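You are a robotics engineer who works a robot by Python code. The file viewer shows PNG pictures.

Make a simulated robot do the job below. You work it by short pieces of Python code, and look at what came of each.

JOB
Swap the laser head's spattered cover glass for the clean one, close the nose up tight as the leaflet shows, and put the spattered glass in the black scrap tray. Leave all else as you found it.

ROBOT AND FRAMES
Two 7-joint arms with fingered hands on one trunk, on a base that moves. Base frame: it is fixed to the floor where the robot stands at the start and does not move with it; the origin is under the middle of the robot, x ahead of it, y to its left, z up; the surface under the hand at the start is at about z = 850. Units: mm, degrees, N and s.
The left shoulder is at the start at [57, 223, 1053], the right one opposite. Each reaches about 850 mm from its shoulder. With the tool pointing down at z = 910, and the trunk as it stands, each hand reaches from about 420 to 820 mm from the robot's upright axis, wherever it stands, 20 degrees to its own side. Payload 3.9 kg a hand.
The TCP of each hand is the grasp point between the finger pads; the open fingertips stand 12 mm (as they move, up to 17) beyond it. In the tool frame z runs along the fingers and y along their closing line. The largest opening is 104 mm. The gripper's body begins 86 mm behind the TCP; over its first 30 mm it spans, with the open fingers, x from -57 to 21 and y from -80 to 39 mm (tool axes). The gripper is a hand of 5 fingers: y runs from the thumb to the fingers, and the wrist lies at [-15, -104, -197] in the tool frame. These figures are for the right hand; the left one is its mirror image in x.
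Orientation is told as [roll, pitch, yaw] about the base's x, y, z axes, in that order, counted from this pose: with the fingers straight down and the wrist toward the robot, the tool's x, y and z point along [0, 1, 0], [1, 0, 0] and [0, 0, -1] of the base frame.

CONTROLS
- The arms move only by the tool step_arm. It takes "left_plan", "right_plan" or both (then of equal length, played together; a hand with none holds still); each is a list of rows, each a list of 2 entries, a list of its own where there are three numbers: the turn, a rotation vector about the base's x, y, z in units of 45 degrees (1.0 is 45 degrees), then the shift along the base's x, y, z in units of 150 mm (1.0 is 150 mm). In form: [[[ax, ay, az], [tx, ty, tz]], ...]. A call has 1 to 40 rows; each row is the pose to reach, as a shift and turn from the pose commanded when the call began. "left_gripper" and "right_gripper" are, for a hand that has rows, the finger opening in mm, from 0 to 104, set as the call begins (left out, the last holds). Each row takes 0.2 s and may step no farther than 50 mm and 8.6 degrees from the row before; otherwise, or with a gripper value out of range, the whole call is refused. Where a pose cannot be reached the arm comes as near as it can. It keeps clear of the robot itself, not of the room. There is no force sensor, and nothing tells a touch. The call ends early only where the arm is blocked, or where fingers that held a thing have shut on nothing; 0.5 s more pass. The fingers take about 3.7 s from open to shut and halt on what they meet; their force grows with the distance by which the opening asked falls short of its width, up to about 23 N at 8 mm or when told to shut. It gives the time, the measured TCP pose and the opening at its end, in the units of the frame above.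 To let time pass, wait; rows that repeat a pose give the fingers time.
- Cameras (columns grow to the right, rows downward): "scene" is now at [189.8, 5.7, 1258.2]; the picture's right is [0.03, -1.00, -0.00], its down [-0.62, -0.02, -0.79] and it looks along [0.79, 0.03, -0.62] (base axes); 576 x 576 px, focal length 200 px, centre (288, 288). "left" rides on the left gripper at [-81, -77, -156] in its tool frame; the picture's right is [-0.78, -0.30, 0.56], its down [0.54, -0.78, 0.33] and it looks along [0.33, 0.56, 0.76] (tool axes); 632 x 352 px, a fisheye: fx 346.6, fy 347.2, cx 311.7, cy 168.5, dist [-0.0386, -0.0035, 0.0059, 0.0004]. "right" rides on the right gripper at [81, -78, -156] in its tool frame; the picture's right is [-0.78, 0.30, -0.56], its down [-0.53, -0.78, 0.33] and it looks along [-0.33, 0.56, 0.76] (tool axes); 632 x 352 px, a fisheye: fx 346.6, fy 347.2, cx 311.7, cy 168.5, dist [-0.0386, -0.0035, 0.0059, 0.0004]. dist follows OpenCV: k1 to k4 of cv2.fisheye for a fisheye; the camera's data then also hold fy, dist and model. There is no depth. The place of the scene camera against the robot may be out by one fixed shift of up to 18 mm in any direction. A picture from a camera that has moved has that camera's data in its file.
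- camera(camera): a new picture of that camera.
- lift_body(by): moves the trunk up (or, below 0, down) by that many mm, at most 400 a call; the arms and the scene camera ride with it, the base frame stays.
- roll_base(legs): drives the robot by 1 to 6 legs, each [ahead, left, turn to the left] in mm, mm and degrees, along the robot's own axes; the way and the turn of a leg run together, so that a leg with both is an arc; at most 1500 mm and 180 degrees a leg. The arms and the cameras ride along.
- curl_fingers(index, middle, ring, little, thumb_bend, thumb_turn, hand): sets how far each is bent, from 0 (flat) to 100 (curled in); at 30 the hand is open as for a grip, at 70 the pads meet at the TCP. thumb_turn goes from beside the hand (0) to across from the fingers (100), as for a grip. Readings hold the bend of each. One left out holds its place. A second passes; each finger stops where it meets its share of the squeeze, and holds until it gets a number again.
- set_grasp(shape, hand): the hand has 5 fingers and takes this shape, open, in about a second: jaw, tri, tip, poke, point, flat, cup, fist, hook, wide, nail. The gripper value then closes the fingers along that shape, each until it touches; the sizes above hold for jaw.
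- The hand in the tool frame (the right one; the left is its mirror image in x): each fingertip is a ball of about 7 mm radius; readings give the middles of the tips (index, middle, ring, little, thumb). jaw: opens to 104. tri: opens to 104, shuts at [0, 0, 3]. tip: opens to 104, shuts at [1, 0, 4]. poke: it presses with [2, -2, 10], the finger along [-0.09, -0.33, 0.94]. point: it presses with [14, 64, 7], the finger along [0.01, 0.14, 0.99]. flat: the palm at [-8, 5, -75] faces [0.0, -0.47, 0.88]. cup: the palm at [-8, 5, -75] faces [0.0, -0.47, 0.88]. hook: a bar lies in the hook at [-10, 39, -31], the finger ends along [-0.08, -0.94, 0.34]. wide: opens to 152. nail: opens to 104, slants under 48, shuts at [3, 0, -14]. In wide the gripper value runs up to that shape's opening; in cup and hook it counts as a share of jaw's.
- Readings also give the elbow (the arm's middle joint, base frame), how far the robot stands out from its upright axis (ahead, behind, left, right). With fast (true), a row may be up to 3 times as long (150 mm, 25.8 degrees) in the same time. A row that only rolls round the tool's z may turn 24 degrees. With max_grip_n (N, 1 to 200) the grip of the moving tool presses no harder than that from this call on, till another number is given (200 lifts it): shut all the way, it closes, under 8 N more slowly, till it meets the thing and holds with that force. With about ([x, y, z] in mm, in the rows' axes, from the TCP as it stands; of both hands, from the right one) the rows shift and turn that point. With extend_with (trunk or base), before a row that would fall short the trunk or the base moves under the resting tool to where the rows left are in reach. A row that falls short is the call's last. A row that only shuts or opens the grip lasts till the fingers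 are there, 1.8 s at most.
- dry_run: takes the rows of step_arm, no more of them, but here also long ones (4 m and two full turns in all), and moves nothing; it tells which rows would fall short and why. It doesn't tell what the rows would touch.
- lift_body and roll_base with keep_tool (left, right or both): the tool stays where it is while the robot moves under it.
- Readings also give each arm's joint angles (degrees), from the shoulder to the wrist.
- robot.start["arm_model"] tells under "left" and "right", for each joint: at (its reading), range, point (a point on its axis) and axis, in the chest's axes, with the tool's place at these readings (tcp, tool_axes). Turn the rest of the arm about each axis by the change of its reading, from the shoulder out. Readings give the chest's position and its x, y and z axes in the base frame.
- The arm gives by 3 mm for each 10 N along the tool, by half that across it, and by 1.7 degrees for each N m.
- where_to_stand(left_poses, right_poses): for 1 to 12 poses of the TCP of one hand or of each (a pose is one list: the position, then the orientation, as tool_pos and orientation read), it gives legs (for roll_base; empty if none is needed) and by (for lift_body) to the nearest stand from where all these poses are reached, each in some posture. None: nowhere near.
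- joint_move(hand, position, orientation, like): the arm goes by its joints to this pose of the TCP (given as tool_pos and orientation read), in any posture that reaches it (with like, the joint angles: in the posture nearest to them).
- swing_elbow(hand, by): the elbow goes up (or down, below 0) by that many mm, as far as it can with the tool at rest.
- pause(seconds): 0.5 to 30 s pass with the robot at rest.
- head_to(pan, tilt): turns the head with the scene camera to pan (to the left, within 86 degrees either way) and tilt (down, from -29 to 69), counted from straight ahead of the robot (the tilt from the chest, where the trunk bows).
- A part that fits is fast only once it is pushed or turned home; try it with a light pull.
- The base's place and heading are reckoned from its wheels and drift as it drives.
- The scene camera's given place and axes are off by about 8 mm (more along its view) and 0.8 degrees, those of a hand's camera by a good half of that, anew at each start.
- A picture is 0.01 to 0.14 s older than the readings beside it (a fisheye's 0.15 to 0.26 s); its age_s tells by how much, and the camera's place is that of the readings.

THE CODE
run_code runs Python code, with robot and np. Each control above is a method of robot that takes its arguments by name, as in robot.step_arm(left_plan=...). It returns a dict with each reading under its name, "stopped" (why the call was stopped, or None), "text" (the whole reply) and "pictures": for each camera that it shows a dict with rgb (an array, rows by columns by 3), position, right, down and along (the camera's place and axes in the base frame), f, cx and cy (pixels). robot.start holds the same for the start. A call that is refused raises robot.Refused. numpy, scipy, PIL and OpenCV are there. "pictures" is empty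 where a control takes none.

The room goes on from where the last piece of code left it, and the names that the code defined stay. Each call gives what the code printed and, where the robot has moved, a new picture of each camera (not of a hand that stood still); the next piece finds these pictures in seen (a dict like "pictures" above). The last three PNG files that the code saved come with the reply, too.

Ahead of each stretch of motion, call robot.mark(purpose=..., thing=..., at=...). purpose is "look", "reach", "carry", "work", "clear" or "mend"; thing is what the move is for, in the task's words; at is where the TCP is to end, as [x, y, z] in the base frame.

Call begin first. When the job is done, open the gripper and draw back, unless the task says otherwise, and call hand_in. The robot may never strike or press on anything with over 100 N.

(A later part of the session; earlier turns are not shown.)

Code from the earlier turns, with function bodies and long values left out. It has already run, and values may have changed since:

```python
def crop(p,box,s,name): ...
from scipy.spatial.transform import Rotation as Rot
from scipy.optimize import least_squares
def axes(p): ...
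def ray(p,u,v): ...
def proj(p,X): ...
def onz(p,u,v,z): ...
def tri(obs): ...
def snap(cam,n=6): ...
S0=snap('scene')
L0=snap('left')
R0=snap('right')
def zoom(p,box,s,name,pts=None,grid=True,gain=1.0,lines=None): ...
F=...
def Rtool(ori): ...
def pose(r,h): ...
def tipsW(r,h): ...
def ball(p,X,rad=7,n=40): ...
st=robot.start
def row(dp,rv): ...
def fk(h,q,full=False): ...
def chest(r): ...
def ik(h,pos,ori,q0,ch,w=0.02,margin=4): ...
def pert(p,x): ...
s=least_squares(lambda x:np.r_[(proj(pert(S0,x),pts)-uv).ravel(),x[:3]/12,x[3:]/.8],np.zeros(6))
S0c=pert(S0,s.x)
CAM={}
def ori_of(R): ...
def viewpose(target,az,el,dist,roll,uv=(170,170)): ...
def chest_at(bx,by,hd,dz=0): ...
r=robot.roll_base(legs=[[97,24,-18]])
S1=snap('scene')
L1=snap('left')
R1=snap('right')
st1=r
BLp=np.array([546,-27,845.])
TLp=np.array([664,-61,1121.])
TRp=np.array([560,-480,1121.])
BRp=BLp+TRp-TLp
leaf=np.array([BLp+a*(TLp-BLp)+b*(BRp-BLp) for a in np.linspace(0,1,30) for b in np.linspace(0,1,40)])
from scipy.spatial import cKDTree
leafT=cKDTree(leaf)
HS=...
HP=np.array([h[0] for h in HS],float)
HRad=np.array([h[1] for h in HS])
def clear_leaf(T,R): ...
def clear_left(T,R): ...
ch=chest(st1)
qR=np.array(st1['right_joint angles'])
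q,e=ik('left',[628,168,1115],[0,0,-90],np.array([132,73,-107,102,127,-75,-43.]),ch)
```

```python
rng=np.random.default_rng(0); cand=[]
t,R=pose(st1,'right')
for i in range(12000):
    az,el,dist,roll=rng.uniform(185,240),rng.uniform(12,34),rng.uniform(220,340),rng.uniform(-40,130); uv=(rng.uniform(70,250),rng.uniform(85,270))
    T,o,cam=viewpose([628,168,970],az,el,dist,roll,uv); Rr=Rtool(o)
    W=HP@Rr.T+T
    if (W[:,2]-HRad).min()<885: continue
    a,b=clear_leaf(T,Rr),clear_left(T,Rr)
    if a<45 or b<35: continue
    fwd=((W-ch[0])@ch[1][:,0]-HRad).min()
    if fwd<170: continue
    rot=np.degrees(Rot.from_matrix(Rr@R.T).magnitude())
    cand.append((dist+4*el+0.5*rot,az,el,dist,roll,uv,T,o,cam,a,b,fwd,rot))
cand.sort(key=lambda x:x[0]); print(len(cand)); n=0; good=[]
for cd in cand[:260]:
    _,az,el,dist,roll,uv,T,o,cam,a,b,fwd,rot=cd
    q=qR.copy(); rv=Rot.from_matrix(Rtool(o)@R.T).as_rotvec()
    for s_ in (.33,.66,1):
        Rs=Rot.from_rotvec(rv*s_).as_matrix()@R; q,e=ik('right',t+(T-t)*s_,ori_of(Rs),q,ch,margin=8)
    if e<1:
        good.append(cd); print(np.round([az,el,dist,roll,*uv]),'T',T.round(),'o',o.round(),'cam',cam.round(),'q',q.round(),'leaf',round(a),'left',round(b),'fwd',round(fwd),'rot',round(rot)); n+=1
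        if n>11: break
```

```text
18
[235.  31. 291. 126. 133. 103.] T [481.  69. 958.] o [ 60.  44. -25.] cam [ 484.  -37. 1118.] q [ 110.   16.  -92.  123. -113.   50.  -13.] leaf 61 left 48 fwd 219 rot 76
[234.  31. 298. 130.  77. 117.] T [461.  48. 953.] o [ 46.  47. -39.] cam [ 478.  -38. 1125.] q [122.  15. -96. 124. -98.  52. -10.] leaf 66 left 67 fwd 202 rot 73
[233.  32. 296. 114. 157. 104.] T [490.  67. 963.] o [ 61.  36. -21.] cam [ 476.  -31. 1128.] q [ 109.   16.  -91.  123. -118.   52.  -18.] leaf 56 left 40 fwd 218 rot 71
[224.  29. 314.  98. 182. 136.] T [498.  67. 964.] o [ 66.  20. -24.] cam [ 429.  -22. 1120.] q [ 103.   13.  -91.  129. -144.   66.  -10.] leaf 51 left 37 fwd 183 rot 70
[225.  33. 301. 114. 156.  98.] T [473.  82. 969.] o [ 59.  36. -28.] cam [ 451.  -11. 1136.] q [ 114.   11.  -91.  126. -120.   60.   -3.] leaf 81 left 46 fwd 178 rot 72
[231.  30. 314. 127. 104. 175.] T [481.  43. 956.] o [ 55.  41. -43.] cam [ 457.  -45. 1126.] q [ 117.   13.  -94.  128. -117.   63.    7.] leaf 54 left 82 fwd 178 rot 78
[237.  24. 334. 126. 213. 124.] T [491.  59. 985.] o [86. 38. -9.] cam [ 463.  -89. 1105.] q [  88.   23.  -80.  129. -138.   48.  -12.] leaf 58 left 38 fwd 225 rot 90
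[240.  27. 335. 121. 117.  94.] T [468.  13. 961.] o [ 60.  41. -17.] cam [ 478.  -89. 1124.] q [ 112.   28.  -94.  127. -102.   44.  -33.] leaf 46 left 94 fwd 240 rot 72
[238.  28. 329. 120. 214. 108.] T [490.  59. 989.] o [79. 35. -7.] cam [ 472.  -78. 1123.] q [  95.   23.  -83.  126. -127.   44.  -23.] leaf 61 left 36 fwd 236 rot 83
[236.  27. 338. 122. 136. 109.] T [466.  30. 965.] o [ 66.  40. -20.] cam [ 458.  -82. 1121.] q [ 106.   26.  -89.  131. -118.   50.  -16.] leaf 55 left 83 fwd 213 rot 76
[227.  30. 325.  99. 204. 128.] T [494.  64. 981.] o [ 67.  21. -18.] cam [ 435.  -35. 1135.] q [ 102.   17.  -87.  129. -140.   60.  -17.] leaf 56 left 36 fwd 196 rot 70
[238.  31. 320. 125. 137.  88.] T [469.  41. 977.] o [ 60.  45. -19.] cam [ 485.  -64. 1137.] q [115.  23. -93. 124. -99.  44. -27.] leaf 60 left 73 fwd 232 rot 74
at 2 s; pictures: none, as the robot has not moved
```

```python
robot.mark(purpose='reach',thing="knurled nut of the laser head's nose",at=[628,168,1115])
r=robot.joint_move(hand='left',position=[628,168,1115],orientation=[0,0,-90],like=[142,62,-102,83,134,-92,-42]); print(r['text']); last=r
S2=snap('scene');L2=snap('left'); st2=r
```

```text
t: 7.6
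left_tool_pos: [628.4, 167.6, 1113.6]
left_orientation: [0.0, 0.2, -90.0]
left_finger_gap: 103.9
left_shape: jaw
left_bend: [30.0, 30.0, 30.0, 30.0, 30.0, 97.0]
left_fingertips: [[-5.7, 58.5, 4.0], [10.7, 59.4, 3.8], [28.2, 59.9, 0.3], [42.8, 57.7, -19.0], [0.7, -58.9, 1.9]]
left_joint angles: [137.3, 62.7, -94.4, 83.3, 131.5, -93.7, -39.6]
left_elbow: [437.5, 430.2, 1151.2]
right_tool_pos: [507.6, -148.4, 1110.6]
right_orientation: [-0.1, 0.0, -18.0]
right_finger_gap: 103.6
right_shape: jaw
right_bend: [30.0, 30.0, 30.0, 30.0, 30.0, 97.0]
right_fingertips: [[5.5, 57.6, 2.6], [-10.5, 58.4, 4.5], [-28.7, 59.0, 0.0], [-42.4, 56.6, -18.3], [-0.5, -59.6, 1.9]]
right_joint angles: [147.0, 23.1, -95.1, 104.5, -80.8, 86.7, -99.4]
right_elbow: [250.2, -393.3, 1276.4]
trunk travel left (down, up): [-177.0, 215.0]
robot x, y, heading: [101.6, 9.6, -18.1]
stands out: [521.0, 423.0, 570.0, 391.0]
chest position: [118.9, 3.8, 1058.2]
chest axes: [[0.9374, -0.3064, -0.1657], [0.3105, 0.9506, -0.0014], [0.1579, -0.0501, 0.9862]]
head pan, tilt: [1.9, 28.6]
at 8 s; pictures: scene, left
```

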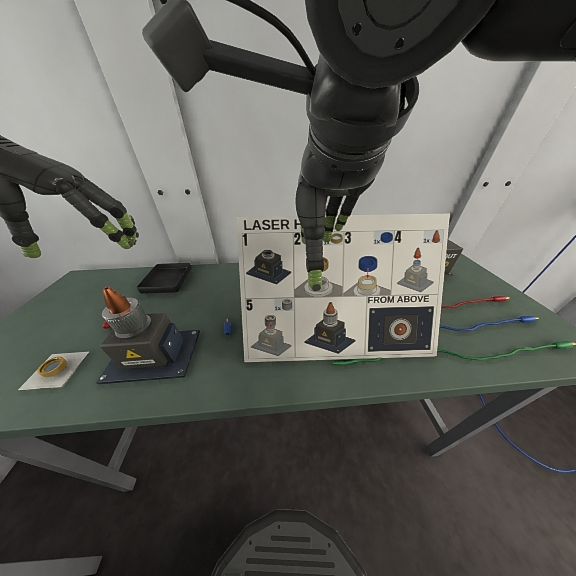

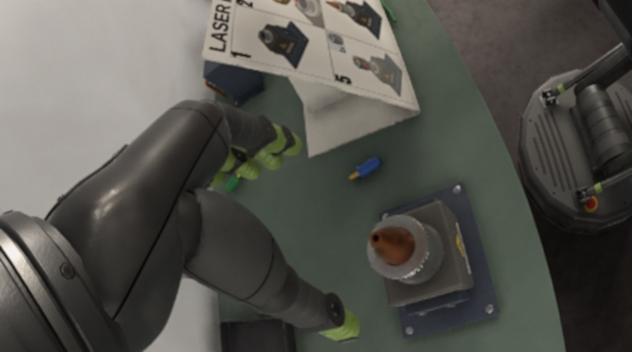

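```python
zoom(L2,(335,145,515,345),6,'a.png',gain=1.3)
t,R=pose(last,'left')
def dr(h,poses,r0=None):
    t,R=pose(r0 or last,h); y0=(r0 or last)[h+'_orientation'][2]
    return robot.dry_run(**{h+'_plan':[row(np.array(p[:3])-t,[0,0,p[3]-y0]) for p in poses]})['text'].split('\n')[0]
print(dr('left',[[628,168,1040,-150]]+[[628,168,975,y] for y in (-165,-180,-195,-210)]))
print(dr('left',[[628,168,1040,-150]]+[[628,168,975,y] for y in (-170,-120,-60,0,30,60,75,90,105,120)]))
print(dr('left',[[628,168,1040,-150]]+[[628,168,975,y] for y in (-170,-120,-60,0,30,60,90)]+[[628,168,z,90] for z in (1000,1030,1060,1090)]))
```

```text
every row is in reach
every row is in reach
every row is in reach
at 8 s; pictures: scene, a.png
```

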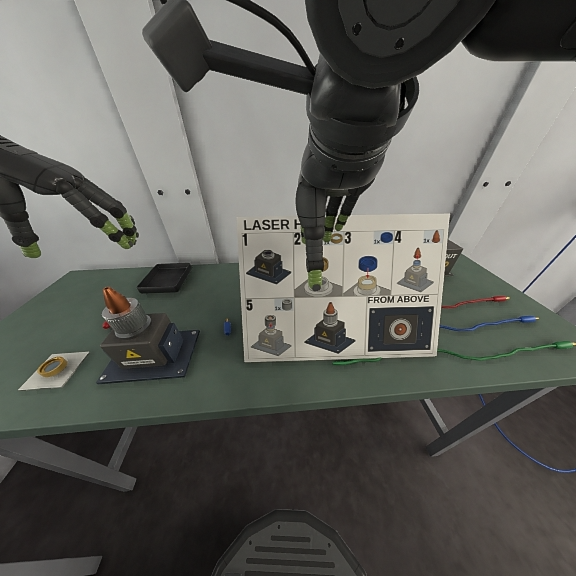

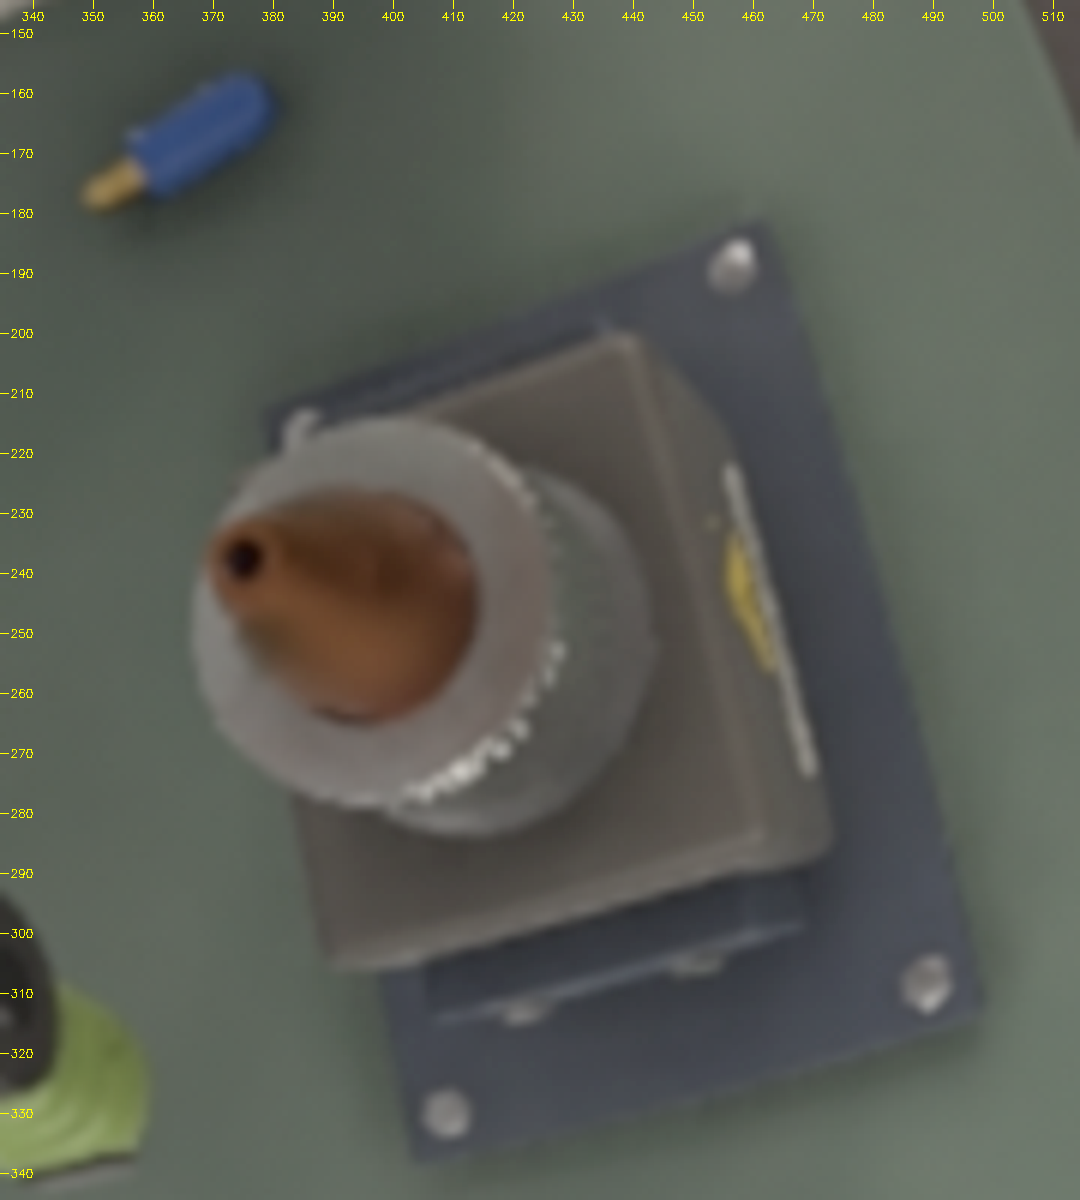

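```python
def zz(box0,s): return lambda X,Y:(box0[0]+X/s-.5,box0[1]+Y/s-.5)
V={'S0':(S0,'scene',0),'L0':(L0,'left',0),'R0':(R0,'right',0),'S1':(S1,'scene',1),'L1':(L1,'left',1),'R1':(R1,'right',1),'L2':(L2,'left',1)}
OB=[]
for k,o in F.items():
    for c_,uv_ in o.items(): OB.append((c_+'0',k,uv_,1.0 if k in('cFR','cFL','bluetip','glass') or k[0]=='t' else 0.4))
def addobs(view,f,d,sig=0.4):
    for k,XY in d.items(): OB.append((view,k,f(*XY[:2]),XY[2] if len(XY)>2 else sig))
addobs('S1',zz((10,255),6),dict(FL=(558,735),FR=(1018,698),BR=(1103,464),dot=(730,599),tip=(579,200),tFL=(45,810,1),tFR=(316,793,1),tBR=(478,579,1),tBL=(252,594,1),cFR=(836,525,1),cFL=(545,543,1),bluetip=(1303,381,1),glass=(254,669,1)))
addobs('L1',zz((380,160),7),dict(FL=(384,1043),FR=(1026,573),BR=(732,177),BL=(145,632),tip=(337,426)))
addobs('L0',zz((340,0),5),dict(BL=(458,457)))
addobs('L2',zz((335,145),6),dict(FL=(927,983),FR=(733,267),BL=(446,1113),tip=(244,557),bluetip=(88,198,1)))
addobs('R1',zz((90,0),4),dict(bluetip=(81,440,1)))
KN=[]  # known world points (fingertips)
TL=tipsW(st,'left');TR=tipsW(st,'right')
for X,uv_ in zip(TL[[0,1,2,4]],[(292.5,145.3),(273,160),(251,170.5),(346.5,327)]): KN.append(('L0',X,uv_,2.5))
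for X,uv_ in zip(TR[[0,1,2,4]],[(329.5,153),(347,167),(368.5,177),(275.5,332)]): KN.append(('R0',X,uv_,2.5))
for X,uv_ in zip([TR[2],TR[3],TR[4],TL[0]],[(326.3,236.5),(337.5,226),(314.5,282.5),(60.5,197.5)]): KN.append(('S0',X,uv_,1.2))
CN=['scene','left','right']; MOUNT={k:np.zeros(6) for k in CN}; PTS={}; VP={}; DR=np.zeros(3)
def drift(p,d):
    q=dict(p); Rz=Rot.from_euler('z',d[2],degrees=True).as_matrix()
    q['position']=Rz@p['position']+[d[0],d[1],0]
    for k in('right','down','along'): q[k]=Rz@p[k]
    return q
def cal(p,cam): return pert(p,MOUNT[cam])
def view(n):
    p,cam,g=V[n]; q=pert(p,MOUNT[cam]+VP.get(n,0)); return drift(q,DR) if g==0 else q
def BA(verbose=True):
    global DR
    names=sorted({o[1] for o in OB}); vn=list(V)
    for k in names:
        if k not in PTS: PTS[k]=tri([(view(o[0]),*o[2]) for o in OB if o[1]==k])[0]
    x0=np.r_[np.concatenate([MOUNT[k] for k in CN]),DR,np.concatenate([VP.get(n,np.zeros(6)) for n in vn]),np.concatenate([PTS[k] for k in names])]
    byv={n:[o for o in OB if o[0]==n] for n in vn}; kv={n:[o for o in KN if o[0]==n] for n in vn}
    def f(x):
        M=x[:18].reshape(3,6); d=x[18:21]; vp=x[21:21+6*len(vn)].reshape(-1,6); X=dict(zip(names,x[21+6*len(vn):].reshape(-1,3)))
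        res=[]
        for i,n in enumerate(vn):
            p,cam,g=V[n]; q=pert(p,M[CN.index(cam)]+vp[i])
            if g==0: q=drift(q,d)
            if byv[n]: res.append(((proj(q,[X[o[1]] for o in byv[n]])-[o[2] for o in byv[n]])/np.array([o[3] for o in byv[n]])[:,None]).ravel())
            if kv[n]: res.append(((proj(q,[o[1] for o in kv[n]])-[o[2] for o in kv[n]])/np.array([o[3] for o in kv[n]])[:,None]).ravel())
        res+= [M[0]/[10,10,10,.6,.6,.6],M[1]/[3,3,3,.35,.35,.35],M[2]/[3,3,3,.35,.35,.35],d/[2,2,.3],(vp/[.3,.3,.3,.06,.06,.06]).ravel()]
        sc=np.array([X[k] for k in('FL','FR','BR','BL')]); res.append((sc[:,2]-sc[:,2].mean())/.2); res.append((sc[0]+sc[2]-sc[1]-sc[3])/.3); res.append((sc.mean(0)-X['tip'])[:2]/.6)
        ti=np.array([X[k][2] for k in('tFL','tFR','tBR','tBL')]); res.append((ti-ti.mean())/.3)
        return np.concatenate(res)
    s_=least_squares(f,x0,loss='soft_l1',f_scale=2); x=s_.x
    sd=np.sqrt(np.diag(np.linalg.inv(s_.jac.T@s_.jac)))
    for i,k in enumerate(CN): MOUNT[k]=x[6*i:6*i+6]
    DR=x[18:21]
    for i,n in enumerate(vn): VP[n]=x[21+6*i:27+6*i]
    o_=21+6*len(vn)
    for i,k in enumerate(names): PTS[k]=x[o_+3*i:o_+3*i+3]
    if verbose:
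        print('rms',np.sqrt(np.mean(s_.fun**2)),'drift',DR)
        for i,k in enumerate(CN): print(k,MOUNT[k],sd[6*i:6*i+6])
        for i,k in enumerate(names): print(k,PTS[k],sd[o_+3*i:o_+3*i+3])
        for o in OB:
            e=proj(view(o[0]),PTS[o[1]])[0]-o[2]
            if np.abs(e).max()>2.2*o[3]: print('  big',o[0],o[1],e)
BA()
```

```text
rms 0.4696087697032916 drift [ 0.47 -0.97  0.12]
scene [ 3.86  7.7   8.   -0.2  -0.11  0.26] [1.65 1.59 1.68 0.21 0.25 0.17]
left [ 1.55  2.62 -2.54 -0.09  0.14  0.15] [0.82 0.91 1.23 0.16 0.14 0.16]
right [-0.91 -1.15 -6.79  0.21 -0.08 -0.36] [1.3  1.41 1.75 0.25 0.2  0.19]
BL [681.44 232.16 863.79] [0.89 0.77 1.79]
BR [651.3   85.75 863.8 ] [0.86 0.74 1.79]
FL [584.14 252.11 863.78] [0.68 0.67 1.79]
FR [554.02 105.6  863.8 ] [0.68 0.63 1.78]
bluetip [674.37   7.03 864.07] [1.71 1.25 2.74]
cFL [590.84 216.76 944.64] [1.75 1.18 2.51]
cFR [574.43 134.03 944.28] [1.75 0.98 2.58]
dot [578.84 176.52 916.41] [0.94 0.67 1.78]
glass [635.3  356.76 870.85] [2.43 2.15 3.59]
tBL [683.27 388.55 858.72] [2.43 1.96 2.79]
tBR [667.17 310.38 858.71] [2.06 1.54 2.79]
tFL [605.   403.84 858.71] [1.82 1.87 2.79]
tFR [588.52 325.23 858.68] [1.68 1.54 2.79]
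tip [ 618.24  168.7  1044.69] [0.62 0.57 1.19]
at 8 s; pictures: none, as the robot has not moved
```

```python
from scipy.ndimage import map_coordinates,gaussian_filter
def circ(cx,cy,z,r,n=48,a0=0,a1=360):
    th=np.radians(np.linspace(a0,a1,n)); return np.c_[cx+r*np.cos(th),cy+r*np.sin(th),np.full(n,z)]
def fitcirc(obs,x0,fix=None):
    # obs: list of (pic,[(u,v)...]); x=[cx,cy,z,r]
    fix=fix or {}
    def f(x):
        res=[]
        for p,uvs in obs:
            for u,v in uvs:
                X=onz(p,u,v,x[2]); res.append(np.hypot(X[0]-x[0],X[1]-x[1])-x[3])
        for i,(val,sg) in fix.items(): res.append((x[i]-val)/sg*0.4)
        return res
    s_=least_squares(f,x0); return s_.x,np.sqrt(np.mean(s_.fun**2))
f2=zz((335,145),6);f1=zz((380,160),7);f0=zz((340,0),5);fs=zz((10,255),6)
top=[(view('L2'),[f2(*a) for a in [(192,630),(215,722),(275,785),(350,806),(390,417),(310,438),(470,442),(556,650),(480,765)]]),
(view('L1'),[f1(*a) for a in [(235,510),(285,365),(420,298),(540,338),(280,638),(400,688),(614,490)]]),
(view('L0'),[f0(*a) for a in [(528,210),(670,122),(742,200),(560,268),(630,283)]]),
(view('S1'),[fs(*a) for a in [(552,355),(725,258),(765,290),(610,385)]])]
print('nut top',fitcirc(top,[618,169,1000,27]))
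fl=[(view('L2'),[f2(*a) for a in [(655,645),(620,535),(545,470),(590,785),(480,835),(400,820)]]),
(view('L1'),[f1(*a) for a in [(668,530),(640,425),(600,675),(470,730),(400,712)]]),
(view('S1'),[fs(*a) for a in [(628,470),(845,385)]])]
print('flange',fitcirc(fl,[618,169,950,29],{0:(618,.3),1:(168.8,.3)}))
hole=[(view('L2'),[f2(*a) for a in [(479,600),(440,515),(440,690),(360,724),(305,706)]]),(view('L1'),[f1(*a) for a in [(529,480),(490,395),(490,570),(410,602),(345,570)]]),(view('S1'),[fs(*a) for a in [(630,352),(722,297),(690,335)]])]
print('hole',fitcirc(hole,[618,169,1000,16],{0:(618,.3),1:(168.8,.3)}))
for n,b,s_,nm in (('S1',(85,275,205,395),9,'a.png'),('L2',(345,195,475,315),8,'b.png')):
    p=view(n); zoom(p,b,s_,nm,pts=[proj(p,circ(618,168.8,z,r_)) for z,r_ in ((996,27),(950,27),(950,30),(996,16),(1045,5))],gain=1.3)
```

```text
nut top (array([ 618.34,  168.89, 1000.39,   27.33]), np.float64(0.7239380961698659))
flange (array([618.29, 168.84, 952.73,  30.06]), np.float64(0.3744114093682517))
hole (array([ 618.25,  168.75, 1000.97,   15.95]), np.float64(0.36061163283744757))
at 8 s; pictures: a.png, b.png
```

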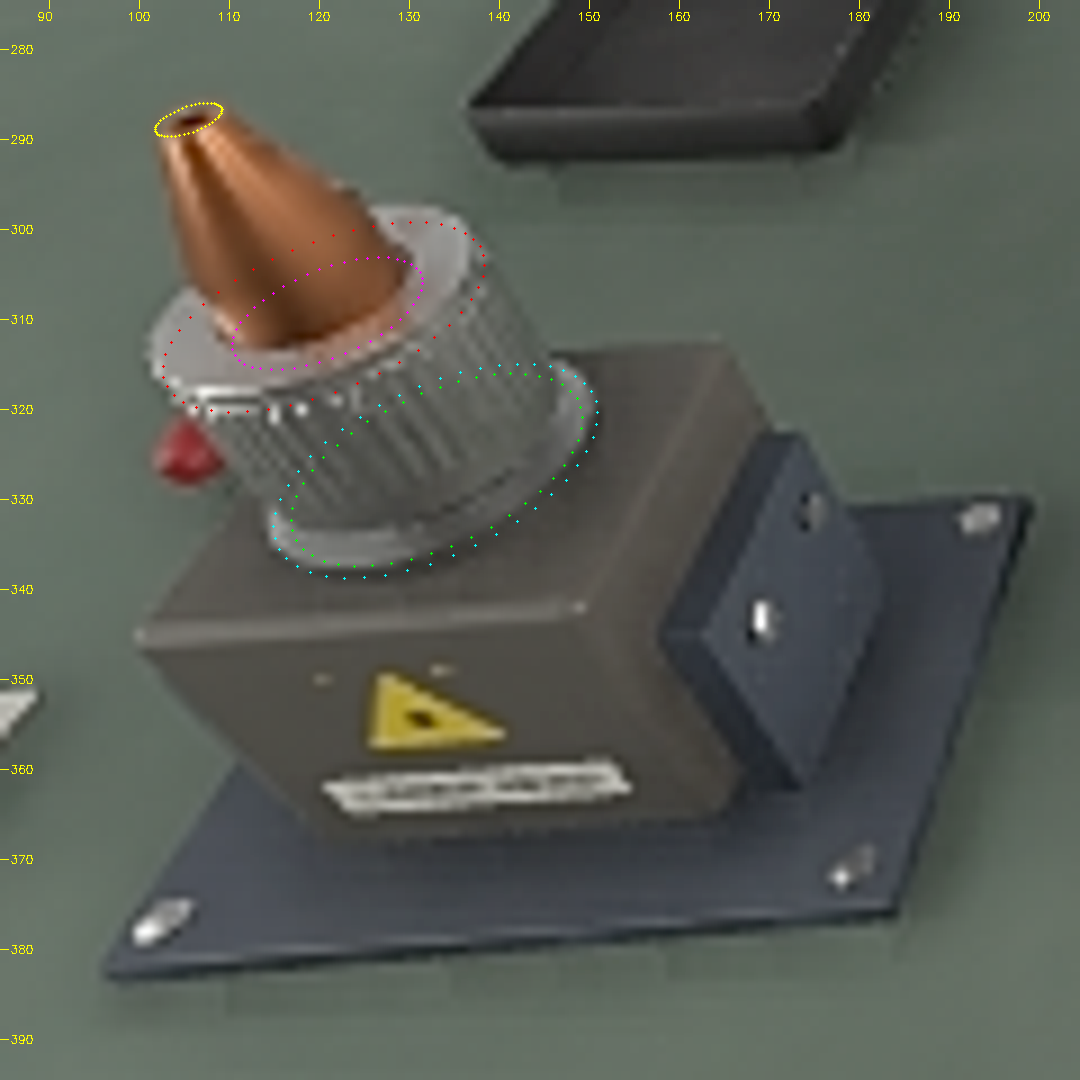

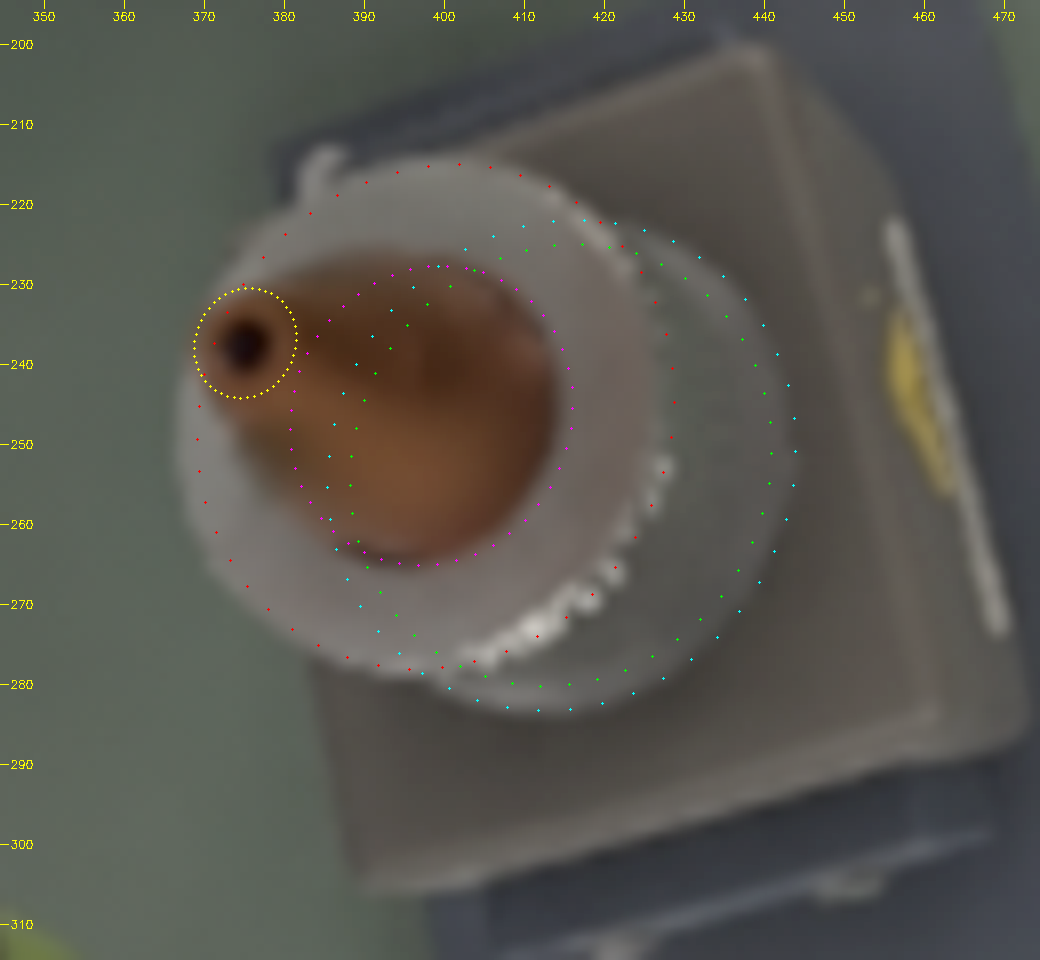

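```python
CMD={'left':[np.array([628,168,1115.]),Rtool([0,0,-90])],'right':list(pose(last,'right'))}
YAW={'left':-90.}
def Rz_(y): return Rtool([0,0,y])
def rows_of(h,poses):
    t,R=CMD[h]; out=[]; prev=np.zeros(3)
    for T,Rr in poses:
        rv=Rot.from_matrix(Rr@R.T).as_rotvec(); n=np.linalg.norm(rv)
        if n>1e-6:
            alts=[rv,rv*(n-2*np.pi)/n,rv*(n+2*np.pi)/n]; rv=min(alts,key=lambda a:np.linalg.norm(a-prev))
        prev=rv; out.append(row(T-t,np.degrees(rv)))
    return out
LOG=[]
def brief(r,hs=('left',)):
    print('t',r['t'],'stopped:',r['stopped'])
    for h in hs:
        print(' ',h,r[h+'_tool_pos'],r[h+'_orientation'],'cmd',CMD[h][0],'gap',r[h+'_finger_gap'],r[h+'_shape'],'bend',r[h+'_bend'])
        print('   tips',r[h+'_fingertips'],'q',r[h+'_joint angles'])
def play(left=None,right=None,show=True,**kw):
    global last
    a={}
    if left is not None: a['left_plan']=rows_of('left',left)
    if right is not None: a['right_plan']=rows_of('right',right)
    r=robot.step_arm(**a,**kw); last=r; LOG.append({k:v for k,v in r.items() if k!='pictures'})
    hs=[]
    for h,p in (('left',left),('right',right)):
        if p is not None:
            hs.append(h); CMD[h]=[np.array(p[-1][0],float),p[-1][1]]
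            if r['stopped']: CMD[h]=list(pose(r,h))
    if show or r['stopped']: brief(r,hs)
    if r['stopped']: print(r['text'][:600])
    return r
def prof(n,ramp=0.25):
    u=(np.arange(n)+.5)/n; v=np.minimum(1,np.minimum(u,1-u)/ramp); v=np.maximum(v,.15); s_=np.cumsum(v); return s_/s_[-1]
def nrows(d,a,vmax=40,wmax=8.4,ramp=.25):
    n=1
    while True:
        m=np.diff(np.r_[0,prof(n,ramp)]).max()
        if d*m<=vmax and abs(a)*m<=wmax: return n
        n+=1
AX=np.array([618.2,168.8])
T,o,cam=viewpose([618,169,980],234,28,292,124,(130,125)); print(T,o,cam)
t,R=CMD['right']; rv=Rot.from_matrix(Rtool(o)@R.T).as_rotvec()
n=nrows(70,100,ramp=.15); print(n)
RP=[(t+(T-t)*s_+np.array([-15,0,0])*np.sin(np.pi*s_),Rot.from_rotvec(rv*s_).as_matrix()@R) for s_ in prof(n)]
print([round(clear_leaf(*a)) for a in RP],[round(clear_left(a[0]+[10,0,0],a[1])) for a in RP],[round(((HP@a[1].T+a[0])[:,2]-HRad).min()) for a in RP])
t=CMD['left'][0]; Tl=np.array([*AX,1050.])-Rz_(-190)@[2.5,0,0]
LP=[(t+(Tl-t)*s_,Rz_(-90-100*s_)) for s_ in prof(n,.15)]
print(robot.dry_run(left_plan=rows_of('left',LP),right_plan=rows_of('right',RP))['text'])
```

```text
[479.82  67.25 957.39] [ 62.81  41.14 -26.41] [ 466.46  -39.58 1117.09]
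15
[51, 52, 54, 57, 61, 63, 64, 64, 62, 60, 58, 56, 58, 60, 61] [72, 71, 70, 69, 68, 69, 69, 70, 71, 71, 71, 65, 54, 47, 45] [1094, 1087, 1075, 1058, 1039, 1020, 1000, 981, 963, 944, 926, 910, 898, 890, 888]
left hand would fall short: row 12, 13, 14, 15 (row 12: joint 3, 6 at its end (1 is at the shoulder); short by 4.0 mm and 7.0 degrees; another posture of the arm reaches the last pose; with extend_with the robot looks for a place from which the rows are in reach)
left fingertips at the last pose, as now bent (base frame): [[563.0, 187.0, 1047.0], [559.0, 171.0, 1046.0], [555.0, 154.0, 1050.0], [555.0, 139.0, 1069.0], [677.0, 161.0, 1048.0]]
right fingertips at the last pose, as now bent (base frame): [[522.0, 51.0, 923.0], [511.0, 49.0, 911.0], [498.0, 43.0, 901.0], [483.0, 24.0, 898.0], [439.0, 89.0, 996.0]]
at 8 s; pictures: scene
```

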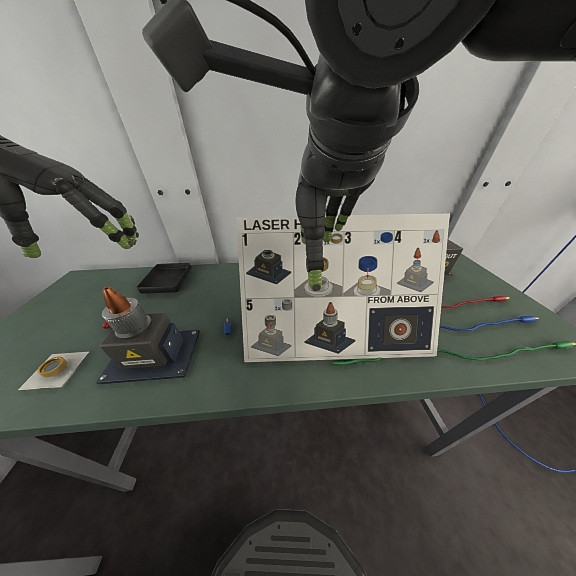

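```python
def axpose(z,y,off=(2.5,0),ax=None):
    a=AX if ax is None else ax
    return (np.array([a[0],a[1],z])-Rz_(y)@[off[0],off[1],0],Rz_(y))
def dry(left=None,right=None):
    a={}
    if left: a['left_plan']=rows_of('left',left)
    if right: a['right_plan']=rows_of('right',right)
    return robot.dry_run(**a)['text'].split('\n')[0]
for y0 in (-170,-180,-190):
    print(y0,dry([axpose(1070,-120),axpose(1030,-150),axpose(1010,(y0-150)/2)]+[axpose(990,y) for y in range(y0,111,10)]))
for y1 in (70,80,90,100,110):
    print(y1,dry([axpose(1070,-120),axpose(1030,-150)]+[axpose(990,y) for y in np.linspace(-175,y1,20)]+[axpose(z,y1) for z in (1010,1030,1050,1070,1090)]))
```

```text
-170 every row is in reach
-180 every row is in reach
-190 every row is in reach
70 every row is in reach
80 every row is in reach
90 every row is in reach
100 every row is in reach
110 left hand would fall short: row 27 (row 27: joint 3, 6 at its end (1 is at the shoulder); short by 8.0 mm and 0.0 degrees; the last pose is in reach with the trunk moved by 50.0 mm; with extend_with the robot looks for a place from which the rows are in reach)
at 8 s; pictures: scene
```

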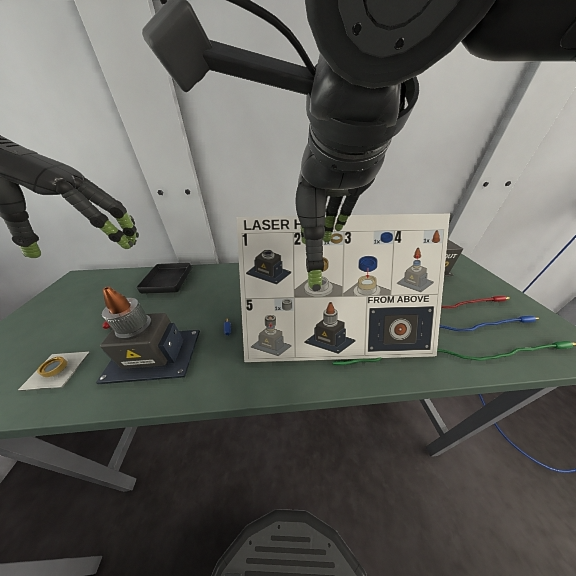

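```python
Tl=axpose(1030,-160)[0]
robot.mark(purpose='reach',thing="knurled nut of the laser head's nose",at=[float(v) for v in Tl])
r=robot.set_grasp(shape='tri',hand='left'); brief(r)
t=CMD['left'][0]
LP=[(t+(Tl-t)*s_,Rz_(-90-70*s_)) for s_ in prof(len(RP),.2)]
print(dry(LP,RP))
r=play(LP,RP,left_gripper=84)
S3=snap('scene');L3=snap('left');R3=snap('right'); st3=r
```

```text
t 8.5 stopped: None
  left [628.4, 167.7, 1113.7] [0.1, 0.1, -90.0] cmd [ 628.  168. 1115.] gap 102.0 tri bend [31.0, 30.0, 92.0, 92.0, 30.0, 97.0]
   tips [[-9.2, 57.9, 2.9], [8.7, 59.5, 3.9], [24.9, -6.7, -50.3], [36.8, -8.5, -55.9], [-0.2, -60.1, 3.0]] q [137.3, 62.7, -94.4, 83.4, 131.5, -93.7, -39.6]
every row is in reach
t 12.8 stopped: None
  left [618.1, 170.3, 1030.0] [0.1, -0.1, -160.0] cmd [ 617.34  171.15 1030.  ] gap 86.0 tri bend [38.0, 37.0, 95.0, 96.0, 36.0, 98.0]
   tips [[-8.5, 49.1, 4.0], [8.8, 50.7, 4.3], [25.5, -7.2, -55.0], [35.9, -7.7, -61.4], [0.9, -49.9, 2.3]] q [132.9, 49.9, -111.8, 74.7, 144.4, -115.4, -108.4]
  right [478.8, 67.7, 955.8] [62.5, 41.3, -26.6] cmd [479.82  67.25 957.39] gap 103.6 jaw bend [30.0, 30.0, 30.0, 30.0, 30.0, 97.0]
   tips [[5.5, 57.6, 2.6], [-10.5, 58.4, 4.5], [-28.7, 59.0, 0.0], [-42.4, 56.6, -18.3], [-0.5, -59.6, 1.9]] q [116.6, 15.3, -97.7, 126.9, -121.9, 48.7, 0.7]
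at 13 s; pictures: scene, right, left
```

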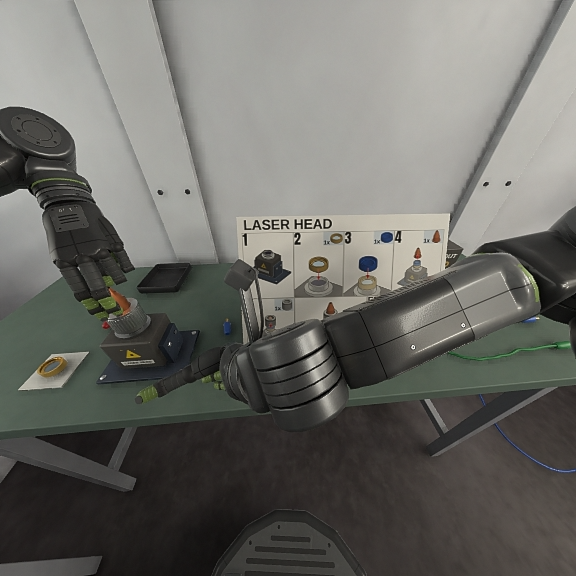

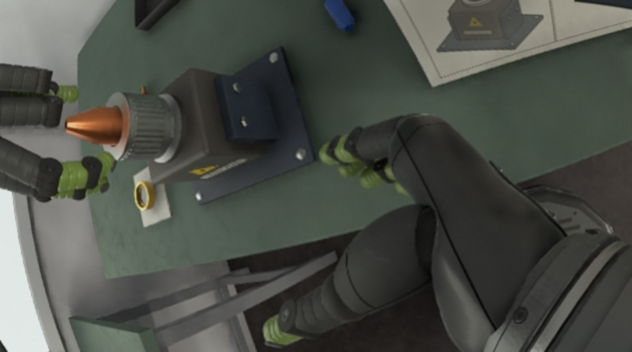

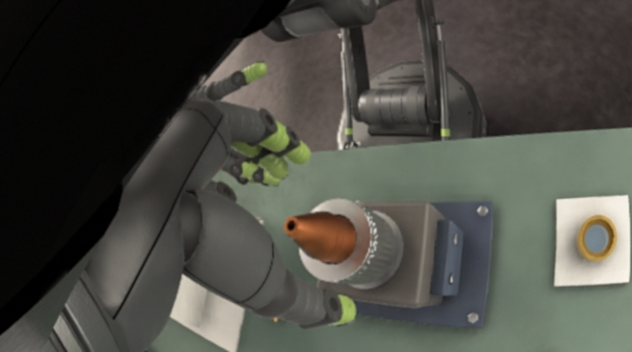

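```python
print(last['left_elbow'])
def camclear(q):
    T,R,pts=fk('left',q,True); cp=T+R@(CAM['left'][0]-15*CAM['left'][1][2]); w=pts[5]; d=pts[4]-w; d/=np.linalg.norm(d)
    s_=max(0,(cp-w)@d); return np.linalg.norm(cp-w-s_*d)
q=np.array(last['left_joint angles']); ch=chest(last); print(camclear(q), camclear(np.array(st2['left_joint angles'])))
for y in range(-190,111,20):
    out=[]
    for q3 in (-90,-110,-125,-140):
        best=[]
        for qs in (np.array([135,50,q3,85,135,-100,y+55.]),):
            c_,C_=ch; Rg=C_.T@Rz_(y); pg=C_.T@(np.array([*AX,990])-c_)
            def f(q):
                T,R=fk('left',q); return np.r_[T-pg,np.degrees(Rot.from_matrix(R@Rg.T).as_rotvec())*3,q[2]-q3]
            s_=least_squares(f,qs); qq=s_.x
            out.append(f"q1 {qq[0]:.0f} q5 {qq[4]:.0f} q6 {qq[5]:.0f} ez {(fk('left',qq,True)[2][3]@C_.T+c_)[2]:.0f} cl {camclear(qq):.0f}")
    print(y,' | '.join(out))
zoom(R3,(0,40,320,240),4,'a.png',gain=1.3)
zoom(L3,(270,180,632,340),4,'b.png',gain=1.1)
zoom(S3,(0,90,200,390),4,'c.png',gain=1.5)
```

```text
[480.8, 372.4, 1173.0]
36.306234873810574 82.1279077377596
-190 q1 115 q5 128 q6 -129 ez 1115 cl 67 | q1 127 q5 134 q6 -122 ez 1158 cl 73 | q1 135 q5 140 q6 -117 ez 1191 cl 80 | q1 143 q5 146 q6 -112 ez 1226 cl 88
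-170 q1 115 q5 133 q6 -122 ez 1112 cl 43 | q1 127 q5 139 q6 -116 ez 1152 cl 50 | q1 136 q5 145 q6 -112 ez 1184 cl 59 | q1 143 q5 152 q6 -107 ez 1217 cl 69
-150 q1 116 q5 135 q6 -112 ez 1108 cl 13 | q1 129 q5 142 q6 -107 ez 1145 cl 23 | q1 138 q5 148 q6 -103 ez 1175 cl 35 | q1 145 q5 155 q6 -100 ez 1208 cl 47
-130 q1 117 q5 135 q6 -101 ez 1103 cl 22 | q1 130 q5 141 q6 -97 ez 1137 cl 24 | q1 140 q5 147 q6 -93 ez 1165 cl 30 | q1 149 q5 154 q6 -90 ez 1197 cl 38
-110 q1 118 q5 131 q6 -91 ez 1097 cl 57 | q1 133 q5 137 q6 -86 ez 1126 cl 56 | q1 144 q5 142 q6 -83 ez 1151 cl 57 | q1 154 q5 149 q6 -79 ez 1181 cl 58
-90 q1 120 q5 124 q6 -81 ez 1090 cl 86 | q1 136 q5 129 q6 -77 ez 1114 cl 86 | q1 148 q5 133 q6 -73 ez 1135 cl 86 | q1 159 q5 139 q6 -69 ez 1162 cl 86
-70 q1 122 q5 114 q6 -74 ez 1085 cl 104 | q1 139 q5 117 q6 -70 ez 1104 cl 104 | q1 152 q5 120 q6 -67 ez 1120 cl 104 | q1 164 q5 124 q6 -63 ez 1143 cl 104
-50 q1 123 q5 101 q6 -72 ez 1083 cl 107 | q1 141 q5 103 q6 -69 ez 1099 cl 107 | q1 155 q5 105 q6 -66 ez 1113 cl 107 | q1 167 q5 107 q6 -62 ez 1133 cl 107
-30 q1 125 q5 88 q6 -77 ez 1087 cl 107 | q1 143 q5 89 q6 -73 ez 1104 cl 107 | q1 156 q5 91 q6 -70 ez 1120 cl 107 | q1 169 q5 93 q6 -65 ez 1141 cl 107
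-10 q1 125 q5 78 q6 -87 ez 1097 cl 108 | q1 143 q5 81 q6 -82 ez 1120 cl 108 | q1 156 q5 82 q6 -78 ez 1141 cl 108 | q1 168 q5 85 q6 -72 ez 1169 cl 108
10 q1 125 q5 74 q6 -99 ez 1110 cl 108 | q1 142 q5 77 q6 -93 ez 1143 cl 108 | q1 155 q5 80 q6 -87 ez 1171 cl 108 | q1 167 q5 83 q6 -79 ez 1207 cl 108
30 q1 123 q5 74 q6 -112 ez 1122 cl 108 | q1 140 q5 79 q6 -103 ez 1163 cl 108 | q1 153 q5 83 q6 -96 ez 1198 cl 108 | q1 164 q5 87 q6 -86 ez 1241 cl 108
50 q1 122 q5 78 q6 -123 ez 1128 cl 108 | q1 138 q5 84 q6 -112 ez 1177 cl 108 | q1 150 q5 89 q6 -104 ez 1217 cl 108 | q1 161 q5 95 q6 -93 ez 1263 cl 108
70 q1 120 q5 85 q6 -131 ez 1130 cl 108 | q1 136 q5 92 q6 -119 ez 1182 cl 108 | q1 147 q5 97 q6 -110 ez 1224 cl 108 | q1 157 q5 104 q6 -99 ez 1270 cl 108
90 q1 118 q5 93 q6 -136 ez 1128 cl 108 | q1 133 q5 100 q6 -124 ez 1181 cl 108 | q1 144 q5 106 q6 -115 ez 1223 cl 108 | q1 153 q5 113 q6 -105 ez 1268 cl 108
110 q1 117 q5 102 q6 -138 ez 1125 cl 105 | q1 131 q5 109 q6 -127 ez 1177 cl 107 | q1 141 q5 115 q6 -119 ez 1217 cl 108 | q1 149 q5 121 q6 -110 ez 1259 cl 108
at 13 s; pictures: a.png, b.png, c.png
```

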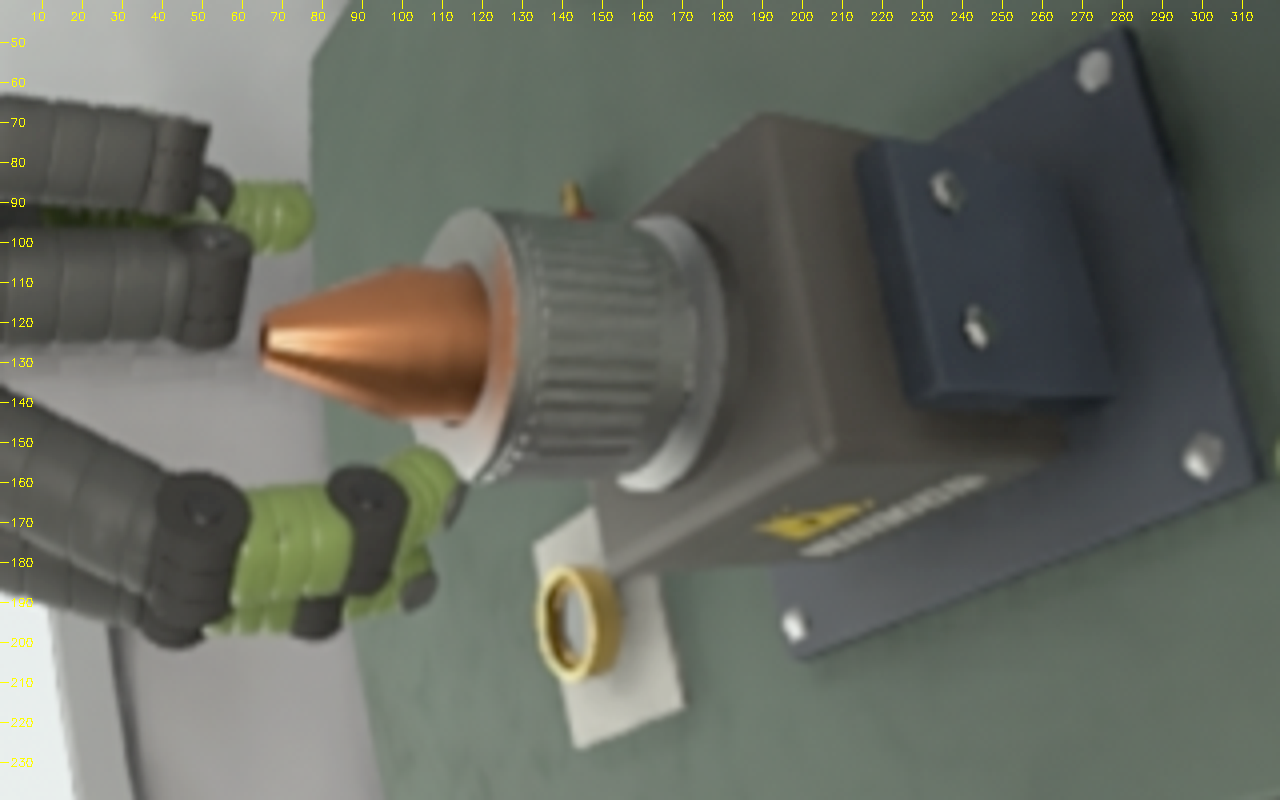

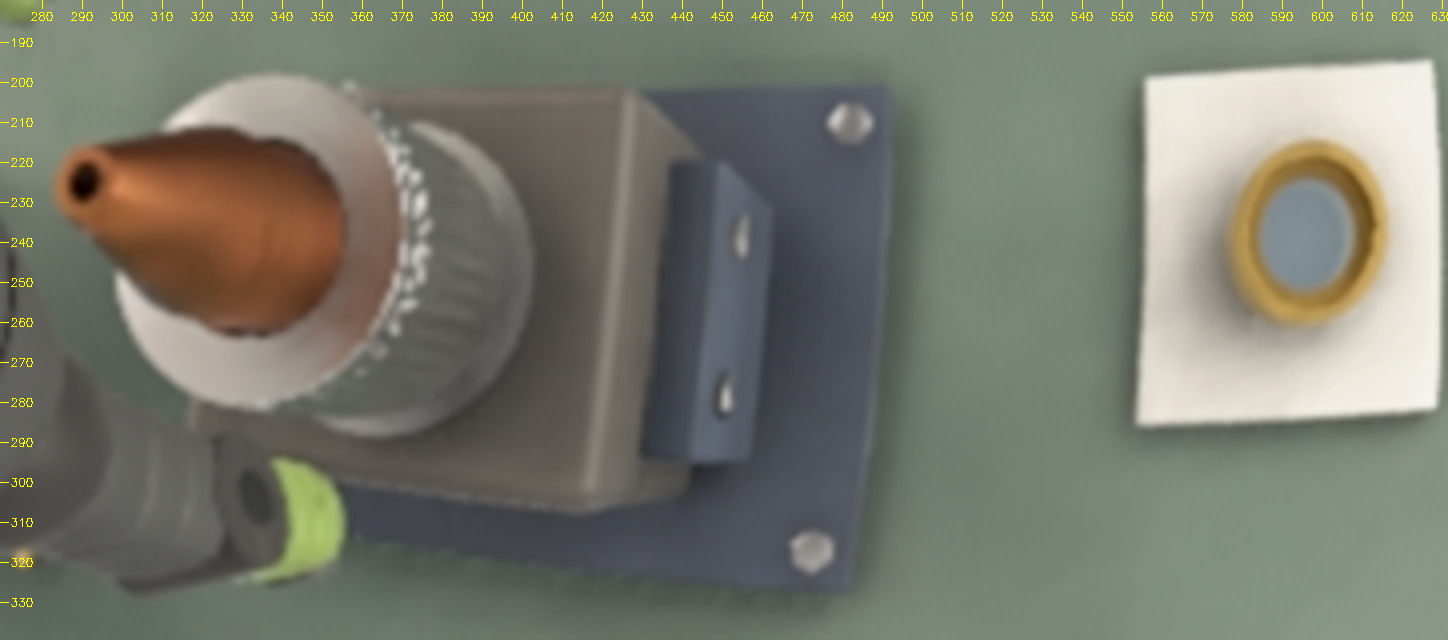

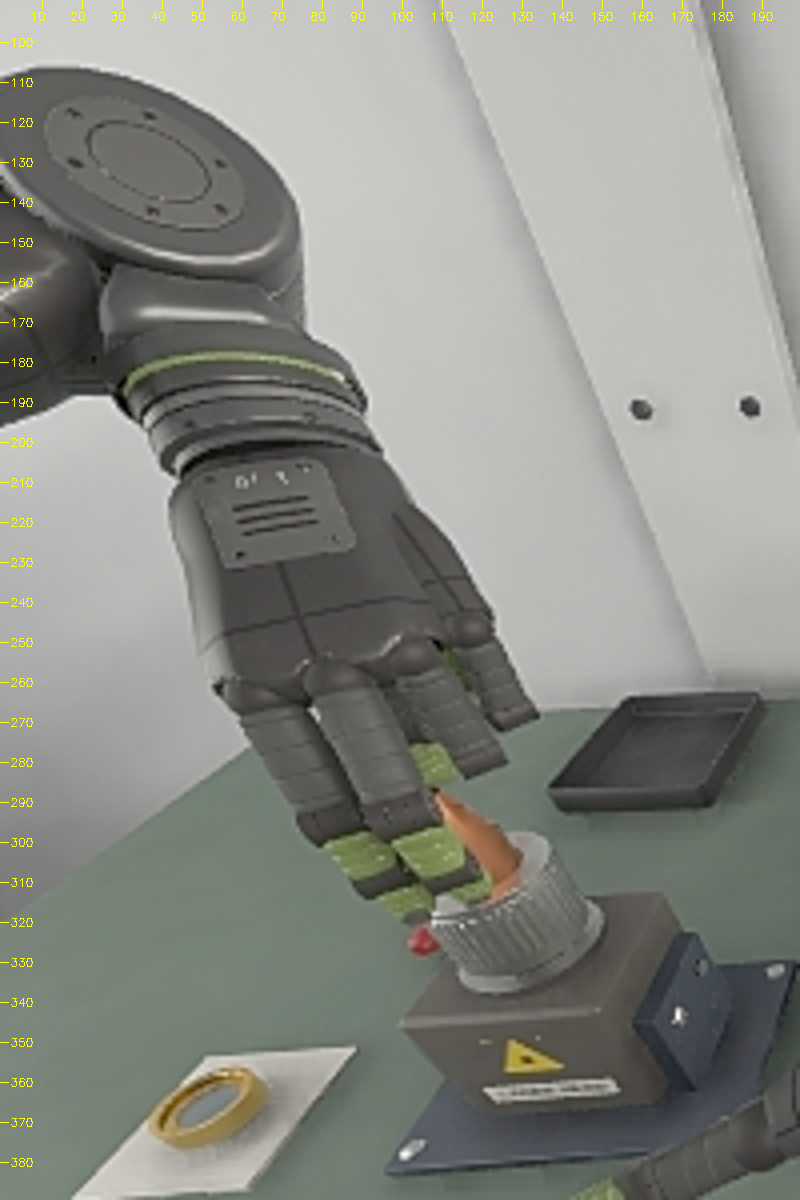

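```python
V['R3']=(R3,'right',1);V['L3']=(L3,'left',1)
addobs('R3',zz((0,40),4),dict(FL=(794,627),FR=(1203,457),BR=(1094,70),tip=(265,340),dot=(808,520),cFR=(822,445,1),tFL=(578,749,1),tFR=(685,707,1),tBL=(533,547,1)))
addobs('L3',zz((270,180),4),dict(tip=(84,182),FL=(850,122),BL=(812,550),tFR=(1144,76,.7),tFL=(1433,59,.7),tBL=(1439,409,.7),tBR=(1136,427,.7),glass=(1306,233,.7),cFL=(630,97,1)))
BA()
print(np.linalg.norm(PTS['FL']-PTS['FR']),np.linalg.norm(PTS['FL']-PTS['BL']))
p=view('R3'); a=PTS['tip']
zoom(p,(40,70,200,200),7,'a.png',pts=[proj(p,circ(a[0],a[1],z,r_)) for z,r_ in ((1000.5,27.3),(958,27.3),(953,30),(1000.5,16),(1016,15))]+[np.vstack([ball(p,X) for X in tipsW(last,'left')])],gain=1.3)
p=view('L3')
zoom(p,(200,110,420,340),5,'b.png',pts=[proj(p,circ(a[0],a[1],z,r_)) for z,r_ in ((1000.5,27.3),(958,27.3),(953,30),(1000.5,16),(1016,15))]+[np.vstack([ball(p,X) for X in tipsW(last,'left')])],gain=1.2)
```

```text
rms 0.5035235458870886 drift [-0.38 -1.52  0.11]
scene [ 3.68  7.48  8.93 -0.21 -0.05  0.17] [1.42 1.51 1.47 0.18 0.18 0.15]
left [ 1.57  2.44 -2.41 -0.05  0.09  0.11] [0.72 0.67 1.07 0.12 0.12 0.12]
right [-2.72 -3.02 -6.82  0.07  0.14 -0.34] [1.04 0.85 1.03 0.13 0.16 0.14]
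BL [682.36 231.63 862.54] [0.51 0.51 1.03]
BR [652.24  84.8  862.53] [0.56 0.44 1.03]
FL [584.81 251.64 862.54] [0.42 0.47 1.02]
FR [554.63 104.76 862.55] [0.45 0.42 1.03]
bluetip [675.08   6.33 863.51] [1.58 1.05 2.45]
cFL [591.62 216.82 943.15] [0.7  0.67 1.27]
cFR [574.56 133.5  944.07] [1.   0.89 1.5 ]
dot [580.11 176.04 914.45] [0.57 0.52 1.07]
glass [637.24 356.95 868.09] [0.76 1.05 1.88]
tBL [684.74 388.94 856.53] [0.86 1.13 1.37]
tBR [668.92 310.42 856.49] [0.77 0.85 1.37]
tFL [606.52 404.33 856.49] [0.78 1.1  1.36]
tFR [590.28 325.9  856.45] [0.69 0.86 1.35]
tip [ 618.92  168.17 1043.27] [0.37 0.36 0.74]
149.94245252296525 99.58516316529203
at 13 s; pictures: a.png, b.png
```

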